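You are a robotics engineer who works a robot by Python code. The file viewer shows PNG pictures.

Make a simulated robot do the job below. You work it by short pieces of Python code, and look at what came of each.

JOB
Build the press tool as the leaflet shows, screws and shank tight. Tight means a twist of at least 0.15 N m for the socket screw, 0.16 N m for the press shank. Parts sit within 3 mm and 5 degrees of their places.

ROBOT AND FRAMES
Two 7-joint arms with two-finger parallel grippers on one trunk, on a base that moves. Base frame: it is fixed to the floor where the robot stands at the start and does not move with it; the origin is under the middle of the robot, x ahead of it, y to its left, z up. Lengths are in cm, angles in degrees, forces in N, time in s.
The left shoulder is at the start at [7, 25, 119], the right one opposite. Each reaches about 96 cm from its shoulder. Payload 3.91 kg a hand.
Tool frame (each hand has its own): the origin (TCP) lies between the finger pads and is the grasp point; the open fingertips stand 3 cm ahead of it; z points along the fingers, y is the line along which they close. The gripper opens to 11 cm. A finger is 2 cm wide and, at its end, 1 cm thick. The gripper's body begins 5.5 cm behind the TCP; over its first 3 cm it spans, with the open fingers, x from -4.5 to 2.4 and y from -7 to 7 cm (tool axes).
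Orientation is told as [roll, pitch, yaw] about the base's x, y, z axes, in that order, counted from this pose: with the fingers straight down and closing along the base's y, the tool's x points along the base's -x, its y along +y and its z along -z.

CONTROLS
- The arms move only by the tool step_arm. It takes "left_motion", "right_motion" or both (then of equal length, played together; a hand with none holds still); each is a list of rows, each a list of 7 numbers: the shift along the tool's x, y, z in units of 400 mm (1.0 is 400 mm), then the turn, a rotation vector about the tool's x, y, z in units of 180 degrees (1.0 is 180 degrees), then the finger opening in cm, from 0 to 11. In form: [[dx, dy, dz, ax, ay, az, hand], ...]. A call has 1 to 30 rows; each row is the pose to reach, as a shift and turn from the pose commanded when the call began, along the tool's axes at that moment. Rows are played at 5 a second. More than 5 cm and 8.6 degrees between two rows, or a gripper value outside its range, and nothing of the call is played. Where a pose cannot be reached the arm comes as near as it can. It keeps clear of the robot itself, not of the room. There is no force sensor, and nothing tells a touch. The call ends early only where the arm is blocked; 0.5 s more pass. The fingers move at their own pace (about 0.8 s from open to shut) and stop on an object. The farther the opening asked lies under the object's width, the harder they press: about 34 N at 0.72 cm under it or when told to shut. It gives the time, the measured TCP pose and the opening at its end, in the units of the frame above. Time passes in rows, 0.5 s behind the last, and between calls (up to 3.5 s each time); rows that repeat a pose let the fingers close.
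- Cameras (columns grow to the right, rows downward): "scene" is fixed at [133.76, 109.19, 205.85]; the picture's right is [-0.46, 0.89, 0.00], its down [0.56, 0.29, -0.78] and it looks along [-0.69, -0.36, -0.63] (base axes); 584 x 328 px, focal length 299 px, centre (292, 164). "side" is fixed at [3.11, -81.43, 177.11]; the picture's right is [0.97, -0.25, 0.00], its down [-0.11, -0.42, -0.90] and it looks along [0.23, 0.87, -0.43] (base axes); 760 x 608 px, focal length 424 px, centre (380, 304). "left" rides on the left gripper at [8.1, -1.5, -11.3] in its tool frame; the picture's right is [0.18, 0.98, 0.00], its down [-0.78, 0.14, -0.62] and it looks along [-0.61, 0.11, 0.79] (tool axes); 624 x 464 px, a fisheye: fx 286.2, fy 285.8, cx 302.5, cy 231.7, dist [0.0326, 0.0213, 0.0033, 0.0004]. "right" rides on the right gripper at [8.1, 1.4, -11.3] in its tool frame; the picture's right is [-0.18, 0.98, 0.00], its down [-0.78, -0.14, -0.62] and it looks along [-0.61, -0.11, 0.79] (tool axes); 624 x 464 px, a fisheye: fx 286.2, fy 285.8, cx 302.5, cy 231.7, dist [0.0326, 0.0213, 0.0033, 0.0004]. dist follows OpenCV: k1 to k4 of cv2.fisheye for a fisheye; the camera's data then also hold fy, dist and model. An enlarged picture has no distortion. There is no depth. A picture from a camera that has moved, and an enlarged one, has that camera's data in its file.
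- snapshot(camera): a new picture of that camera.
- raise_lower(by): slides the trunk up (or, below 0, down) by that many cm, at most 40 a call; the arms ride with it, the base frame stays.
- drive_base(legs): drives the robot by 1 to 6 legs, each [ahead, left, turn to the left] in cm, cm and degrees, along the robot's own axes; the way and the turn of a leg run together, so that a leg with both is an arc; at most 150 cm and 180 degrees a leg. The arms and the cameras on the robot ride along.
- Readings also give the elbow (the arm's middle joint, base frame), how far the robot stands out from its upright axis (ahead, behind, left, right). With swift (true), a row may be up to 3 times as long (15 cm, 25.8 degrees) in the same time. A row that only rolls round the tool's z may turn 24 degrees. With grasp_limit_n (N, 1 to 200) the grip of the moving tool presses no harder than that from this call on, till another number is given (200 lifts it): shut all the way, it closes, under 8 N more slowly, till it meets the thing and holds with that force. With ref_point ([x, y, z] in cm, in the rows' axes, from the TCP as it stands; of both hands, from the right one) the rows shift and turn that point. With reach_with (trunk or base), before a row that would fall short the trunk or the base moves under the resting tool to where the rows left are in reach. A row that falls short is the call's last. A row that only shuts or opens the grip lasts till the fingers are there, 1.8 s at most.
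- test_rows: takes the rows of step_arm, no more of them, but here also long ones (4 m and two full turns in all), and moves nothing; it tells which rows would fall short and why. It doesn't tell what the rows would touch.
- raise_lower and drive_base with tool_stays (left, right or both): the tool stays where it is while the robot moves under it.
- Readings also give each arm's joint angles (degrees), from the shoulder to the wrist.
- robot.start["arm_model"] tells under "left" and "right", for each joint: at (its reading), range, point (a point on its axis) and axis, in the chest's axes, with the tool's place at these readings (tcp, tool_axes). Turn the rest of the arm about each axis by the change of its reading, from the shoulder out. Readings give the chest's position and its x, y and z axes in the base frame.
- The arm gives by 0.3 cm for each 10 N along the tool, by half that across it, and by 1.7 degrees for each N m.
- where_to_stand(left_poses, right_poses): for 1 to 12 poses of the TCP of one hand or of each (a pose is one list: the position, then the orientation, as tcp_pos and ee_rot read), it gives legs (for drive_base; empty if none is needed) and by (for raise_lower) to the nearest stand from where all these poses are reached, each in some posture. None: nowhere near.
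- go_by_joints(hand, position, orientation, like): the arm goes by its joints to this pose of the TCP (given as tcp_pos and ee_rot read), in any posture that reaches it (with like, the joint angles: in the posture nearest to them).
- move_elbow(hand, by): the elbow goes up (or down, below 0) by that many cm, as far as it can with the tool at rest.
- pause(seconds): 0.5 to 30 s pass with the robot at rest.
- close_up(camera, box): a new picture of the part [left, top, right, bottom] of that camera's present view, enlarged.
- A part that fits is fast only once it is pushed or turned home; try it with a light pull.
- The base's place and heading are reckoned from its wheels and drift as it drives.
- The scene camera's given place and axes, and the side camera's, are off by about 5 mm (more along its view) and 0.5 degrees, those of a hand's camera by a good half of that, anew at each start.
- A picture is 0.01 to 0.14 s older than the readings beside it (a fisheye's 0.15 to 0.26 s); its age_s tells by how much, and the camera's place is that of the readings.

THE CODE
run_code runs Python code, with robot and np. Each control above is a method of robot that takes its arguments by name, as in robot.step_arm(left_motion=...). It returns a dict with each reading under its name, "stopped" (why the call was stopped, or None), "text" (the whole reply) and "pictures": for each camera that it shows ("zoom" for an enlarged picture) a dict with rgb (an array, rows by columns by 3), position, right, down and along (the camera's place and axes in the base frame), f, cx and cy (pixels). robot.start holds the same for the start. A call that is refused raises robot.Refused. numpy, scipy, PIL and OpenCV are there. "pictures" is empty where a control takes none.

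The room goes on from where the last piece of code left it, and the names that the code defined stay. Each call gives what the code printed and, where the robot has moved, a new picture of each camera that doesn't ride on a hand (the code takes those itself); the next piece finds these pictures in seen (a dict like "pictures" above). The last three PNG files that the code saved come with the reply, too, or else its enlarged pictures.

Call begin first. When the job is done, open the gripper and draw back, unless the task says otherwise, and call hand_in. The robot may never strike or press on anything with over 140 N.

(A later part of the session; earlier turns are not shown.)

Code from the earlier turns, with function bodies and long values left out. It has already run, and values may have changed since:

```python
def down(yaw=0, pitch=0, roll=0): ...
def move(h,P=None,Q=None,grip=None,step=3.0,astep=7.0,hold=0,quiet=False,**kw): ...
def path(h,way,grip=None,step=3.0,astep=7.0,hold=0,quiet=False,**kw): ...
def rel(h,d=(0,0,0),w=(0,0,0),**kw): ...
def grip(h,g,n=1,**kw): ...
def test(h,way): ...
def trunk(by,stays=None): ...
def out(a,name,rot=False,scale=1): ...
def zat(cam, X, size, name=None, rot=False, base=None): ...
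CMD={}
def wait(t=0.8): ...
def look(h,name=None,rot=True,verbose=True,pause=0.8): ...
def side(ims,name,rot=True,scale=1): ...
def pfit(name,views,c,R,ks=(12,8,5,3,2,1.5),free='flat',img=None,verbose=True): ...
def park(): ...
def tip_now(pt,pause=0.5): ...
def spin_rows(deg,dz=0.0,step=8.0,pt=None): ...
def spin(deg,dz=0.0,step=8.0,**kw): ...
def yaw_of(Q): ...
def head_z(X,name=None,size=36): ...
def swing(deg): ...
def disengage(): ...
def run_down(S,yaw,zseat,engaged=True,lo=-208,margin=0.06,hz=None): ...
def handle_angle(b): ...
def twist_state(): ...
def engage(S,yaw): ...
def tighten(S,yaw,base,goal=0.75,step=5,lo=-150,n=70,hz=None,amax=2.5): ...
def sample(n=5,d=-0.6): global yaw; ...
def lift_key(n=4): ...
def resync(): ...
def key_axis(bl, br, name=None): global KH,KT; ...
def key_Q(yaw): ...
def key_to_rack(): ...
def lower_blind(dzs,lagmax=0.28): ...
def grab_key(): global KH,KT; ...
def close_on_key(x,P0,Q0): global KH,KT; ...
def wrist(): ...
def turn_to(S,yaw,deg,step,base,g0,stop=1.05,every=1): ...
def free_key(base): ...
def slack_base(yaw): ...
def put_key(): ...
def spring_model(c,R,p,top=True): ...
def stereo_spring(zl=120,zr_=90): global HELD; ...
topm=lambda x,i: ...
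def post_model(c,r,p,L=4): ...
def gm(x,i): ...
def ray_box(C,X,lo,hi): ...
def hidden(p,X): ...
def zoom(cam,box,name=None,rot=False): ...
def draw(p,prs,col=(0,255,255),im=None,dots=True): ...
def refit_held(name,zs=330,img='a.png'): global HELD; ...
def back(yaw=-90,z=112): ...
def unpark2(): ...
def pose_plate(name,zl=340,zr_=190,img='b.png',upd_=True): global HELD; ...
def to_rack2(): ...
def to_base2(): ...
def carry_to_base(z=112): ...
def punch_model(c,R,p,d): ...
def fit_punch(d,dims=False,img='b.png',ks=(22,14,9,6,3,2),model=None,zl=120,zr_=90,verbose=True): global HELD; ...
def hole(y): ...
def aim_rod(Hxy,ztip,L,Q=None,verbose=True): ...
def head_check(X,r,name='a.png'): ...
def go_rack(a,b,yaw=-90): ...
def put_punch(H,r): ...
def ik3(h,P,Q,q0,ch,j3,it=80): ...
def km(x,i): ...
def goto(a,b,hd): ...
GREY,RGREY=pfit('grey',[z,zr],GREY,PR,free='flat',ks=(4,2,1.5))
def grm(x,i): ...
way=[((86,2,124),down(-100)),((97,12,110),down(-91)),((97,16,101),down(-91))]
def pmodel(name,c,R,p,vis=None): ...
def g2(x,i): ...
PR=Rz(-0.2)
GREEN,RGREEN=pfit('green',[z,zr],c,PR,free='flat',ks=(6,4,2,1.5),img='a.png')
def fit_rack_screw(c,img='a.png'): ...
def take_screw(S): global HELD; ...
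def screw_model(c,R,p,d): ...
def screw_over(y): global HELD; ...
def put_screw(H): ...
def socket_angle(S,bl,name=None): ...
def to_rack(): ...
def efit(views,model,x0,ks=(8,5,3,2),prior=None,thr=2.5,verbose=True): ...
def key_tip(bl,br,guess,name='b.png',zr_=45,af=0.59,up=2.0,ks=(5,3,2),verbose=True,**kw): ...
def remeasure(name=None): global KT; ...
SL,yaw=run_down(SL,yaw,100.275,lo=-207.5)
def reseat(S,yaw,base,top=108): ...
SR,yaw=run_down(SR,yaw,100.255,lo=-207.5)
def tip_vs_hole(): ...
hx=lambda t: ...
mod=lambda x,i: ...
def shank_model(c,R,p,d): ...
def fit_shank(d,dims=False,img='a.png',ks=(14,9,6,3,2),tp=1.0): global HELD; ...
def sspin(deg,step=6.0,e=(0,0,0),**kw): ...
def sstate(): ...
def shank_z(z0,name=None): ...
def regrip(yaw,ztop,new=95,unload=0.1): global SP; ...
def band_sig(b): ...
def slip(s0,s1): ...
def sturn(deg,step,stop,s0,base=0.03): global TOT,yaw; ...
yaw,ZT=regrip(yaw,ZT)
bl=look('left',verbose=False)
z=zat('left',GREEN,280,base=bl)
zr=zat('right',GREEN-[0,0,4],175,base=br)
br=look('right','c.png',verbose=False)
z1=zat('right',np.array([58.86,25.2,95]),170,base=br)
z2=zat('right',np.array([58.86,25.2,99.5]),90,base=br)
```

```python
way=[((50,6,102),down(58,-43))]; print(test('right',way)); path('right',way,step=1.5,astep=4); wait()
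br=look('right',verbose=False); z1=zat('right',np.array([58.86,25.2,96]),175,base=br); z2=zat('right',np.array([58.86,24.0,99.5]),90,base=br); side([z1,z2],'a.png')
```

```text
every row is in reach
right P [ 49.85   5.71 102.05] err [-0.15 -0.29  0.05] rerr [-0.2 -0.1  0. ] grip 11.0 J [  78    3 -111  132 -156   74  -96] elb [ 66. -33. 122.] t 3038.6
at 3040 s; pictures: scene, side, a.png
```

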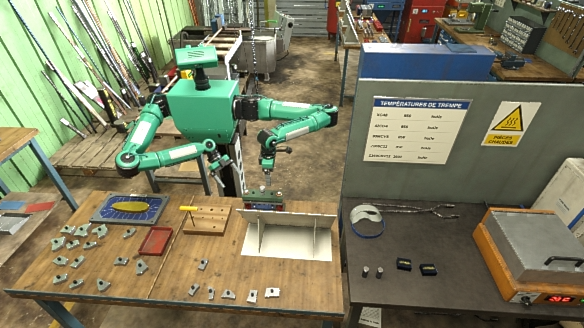

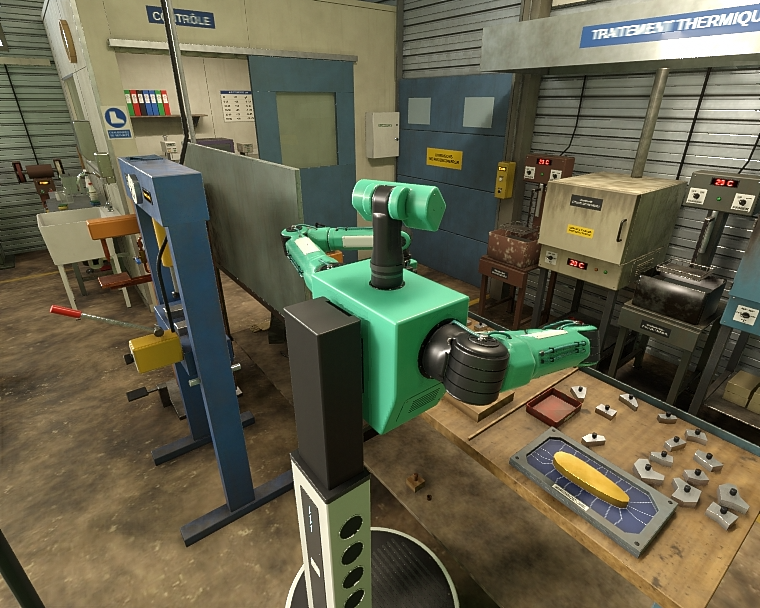

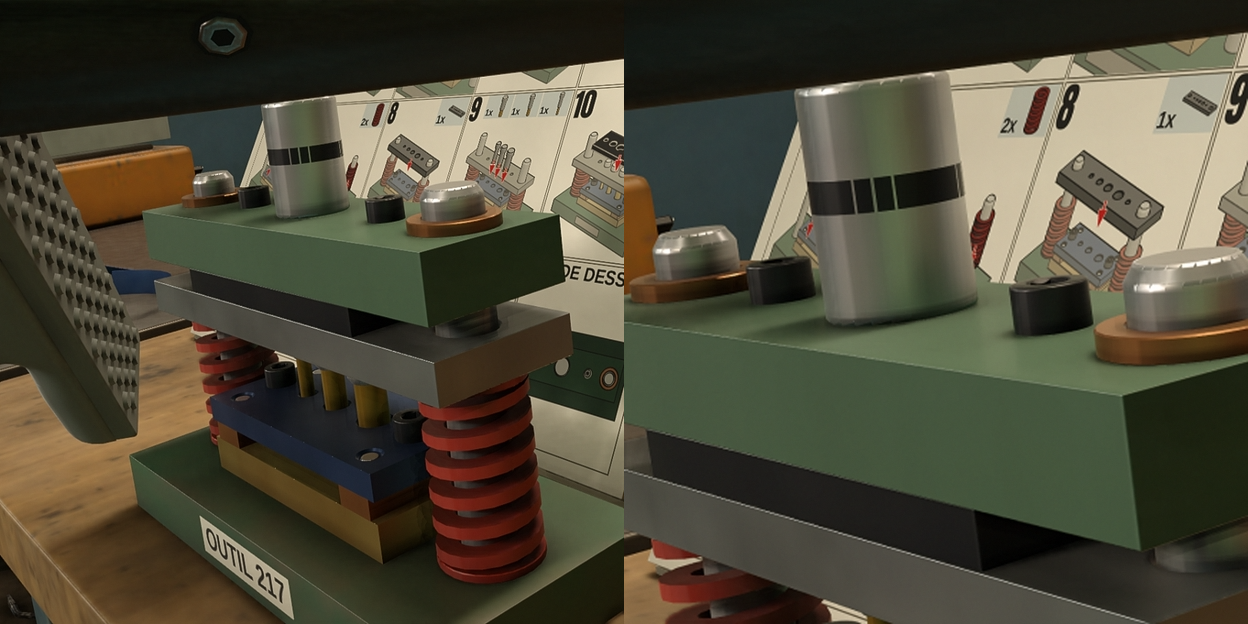

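```python
path('right',[((49,4,106),down(58,-38))],step=2,quiet=True); trunk(8); park(); move('left',(58,20,125),down(-90),step=2,grip=11,quiet=True); trunk(6); wait(2)
s0=np.asarray(robot.start['pictures']['scene']['rgb']); s1=np.asarray(robot.snapshot(camera='scene')['pictures']['scene']['rgb'])
out(np.vstack([s0[170:328,0:584],s1[170:328,0:584]]),'a.png',scale=2.5)
z=robot.close_up(camera='side',box=[340,250,560,426])['pictures']['zoom']; out(z['rgb'],'b.png')
z=robot.close_up(camera='scene',box=[150,175,350,310])['pictures']['zoom']; out(z['rgb'],'c.png',scale=1.6)
```

```text
left P [ 61.91  29.96 123.88] err [-0.09 -0.04 -0.12] rerr [-0.1  0.  -0.2] grip 9.02 J [103  80 -96 128  96 -94 -42] elb [ 35.  56. 140.] t 3042.6
right P [ 48.9    3.95 113.78] err [-0.1  -0.05 -0.22] rerr [-0.  -0.1  0. ] grip 11.0 J [  83    4 -105  136 -145   77  -98] elb [ 66. -34. 133.] t 3042.6
right P [ 55.81 -62.02 113.88] err [-0.19 -0.02 -0.12] rerr [-0.2  0.   0.2] grip 11.0 J [  94  102 -102  122  -96   83 -130] elb [ 20. -73. 138.] t 3049.2
left P [ 57.96  19.76 130.7 ] err [-0.04 -0.24 -0.3 ] rerr [ 0.   0.1 -0.2] grip 11.0 J [104  70 -94 138  99 -92 -22] elb [ 42.  54. 148.] t 3052.7
right P [ 55.95 -62.03 119.86] err [-0.05 -0.03 -0.14] rerr [-0.2  0.   0.2] grip 11.0 J [  94  102 -103  122  -96   83 -130] elb [ 21. -73. 143.] t 3052.7
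at 3055 s; pictures: scene, side, a.png, b.png, c.png
```

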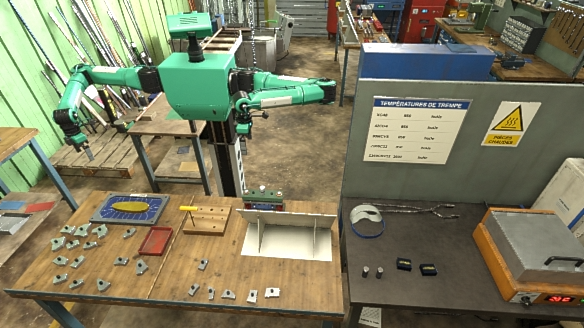

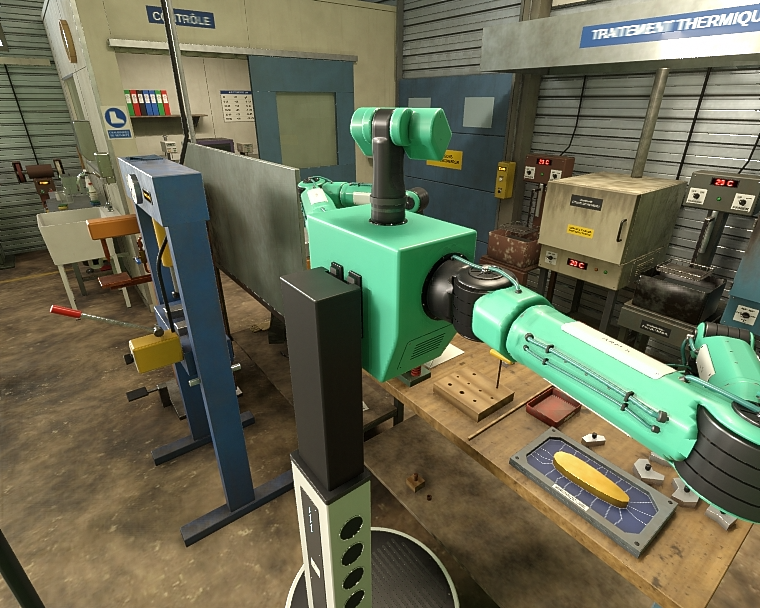

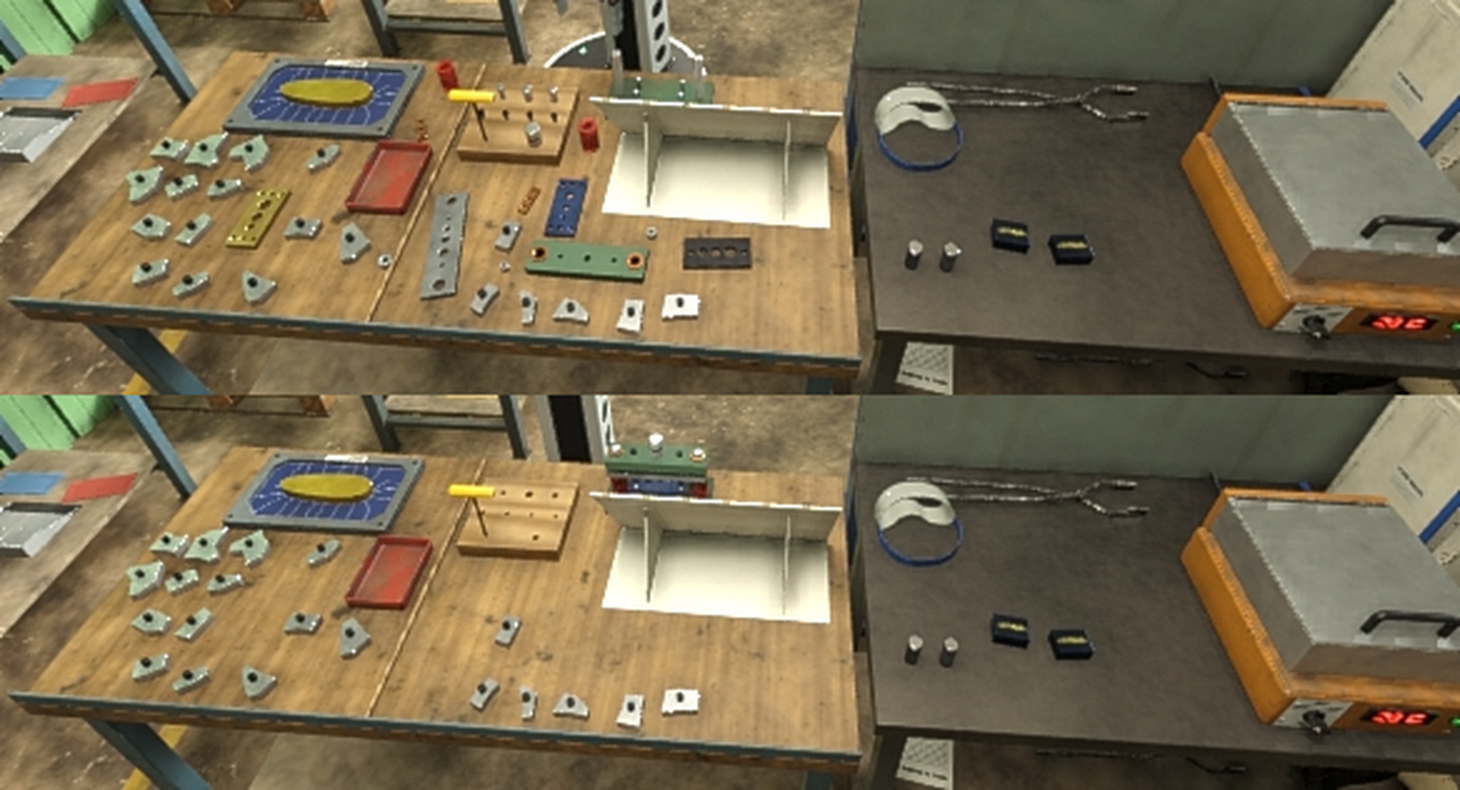

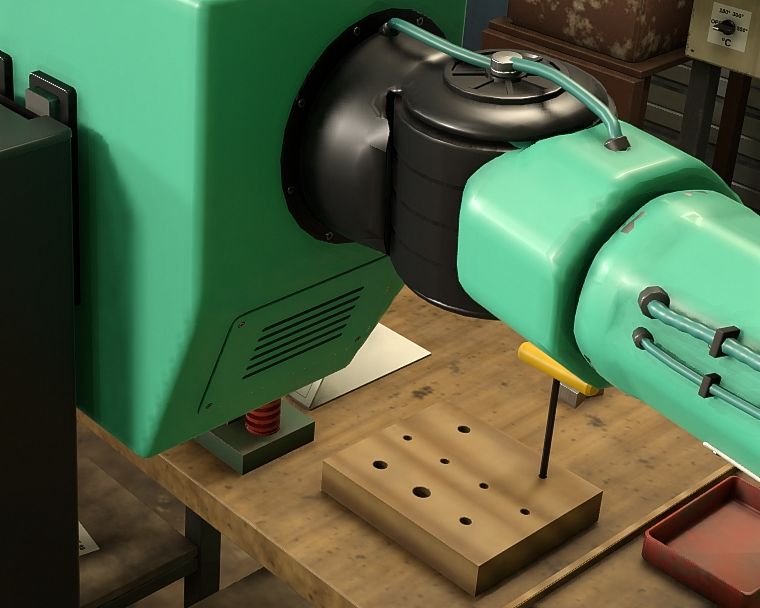

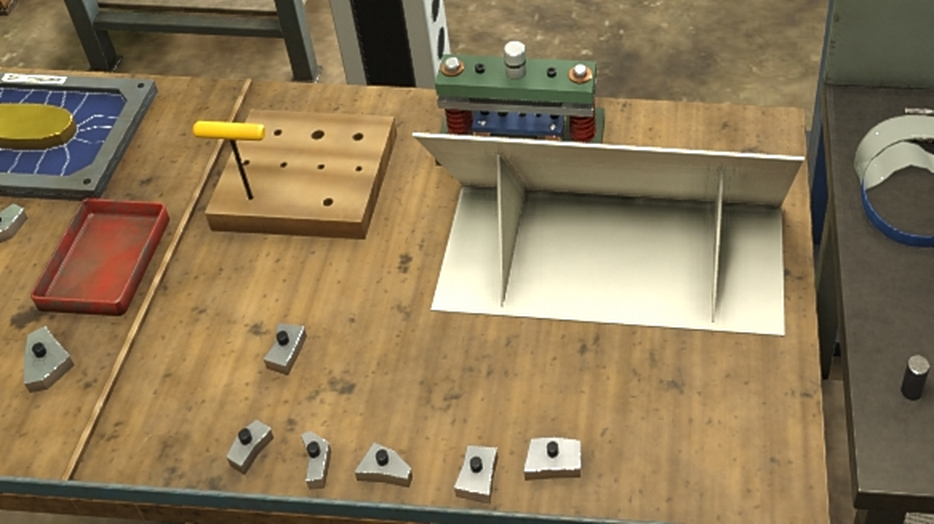

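Request:
hand_in()

```text
Handed in.
```

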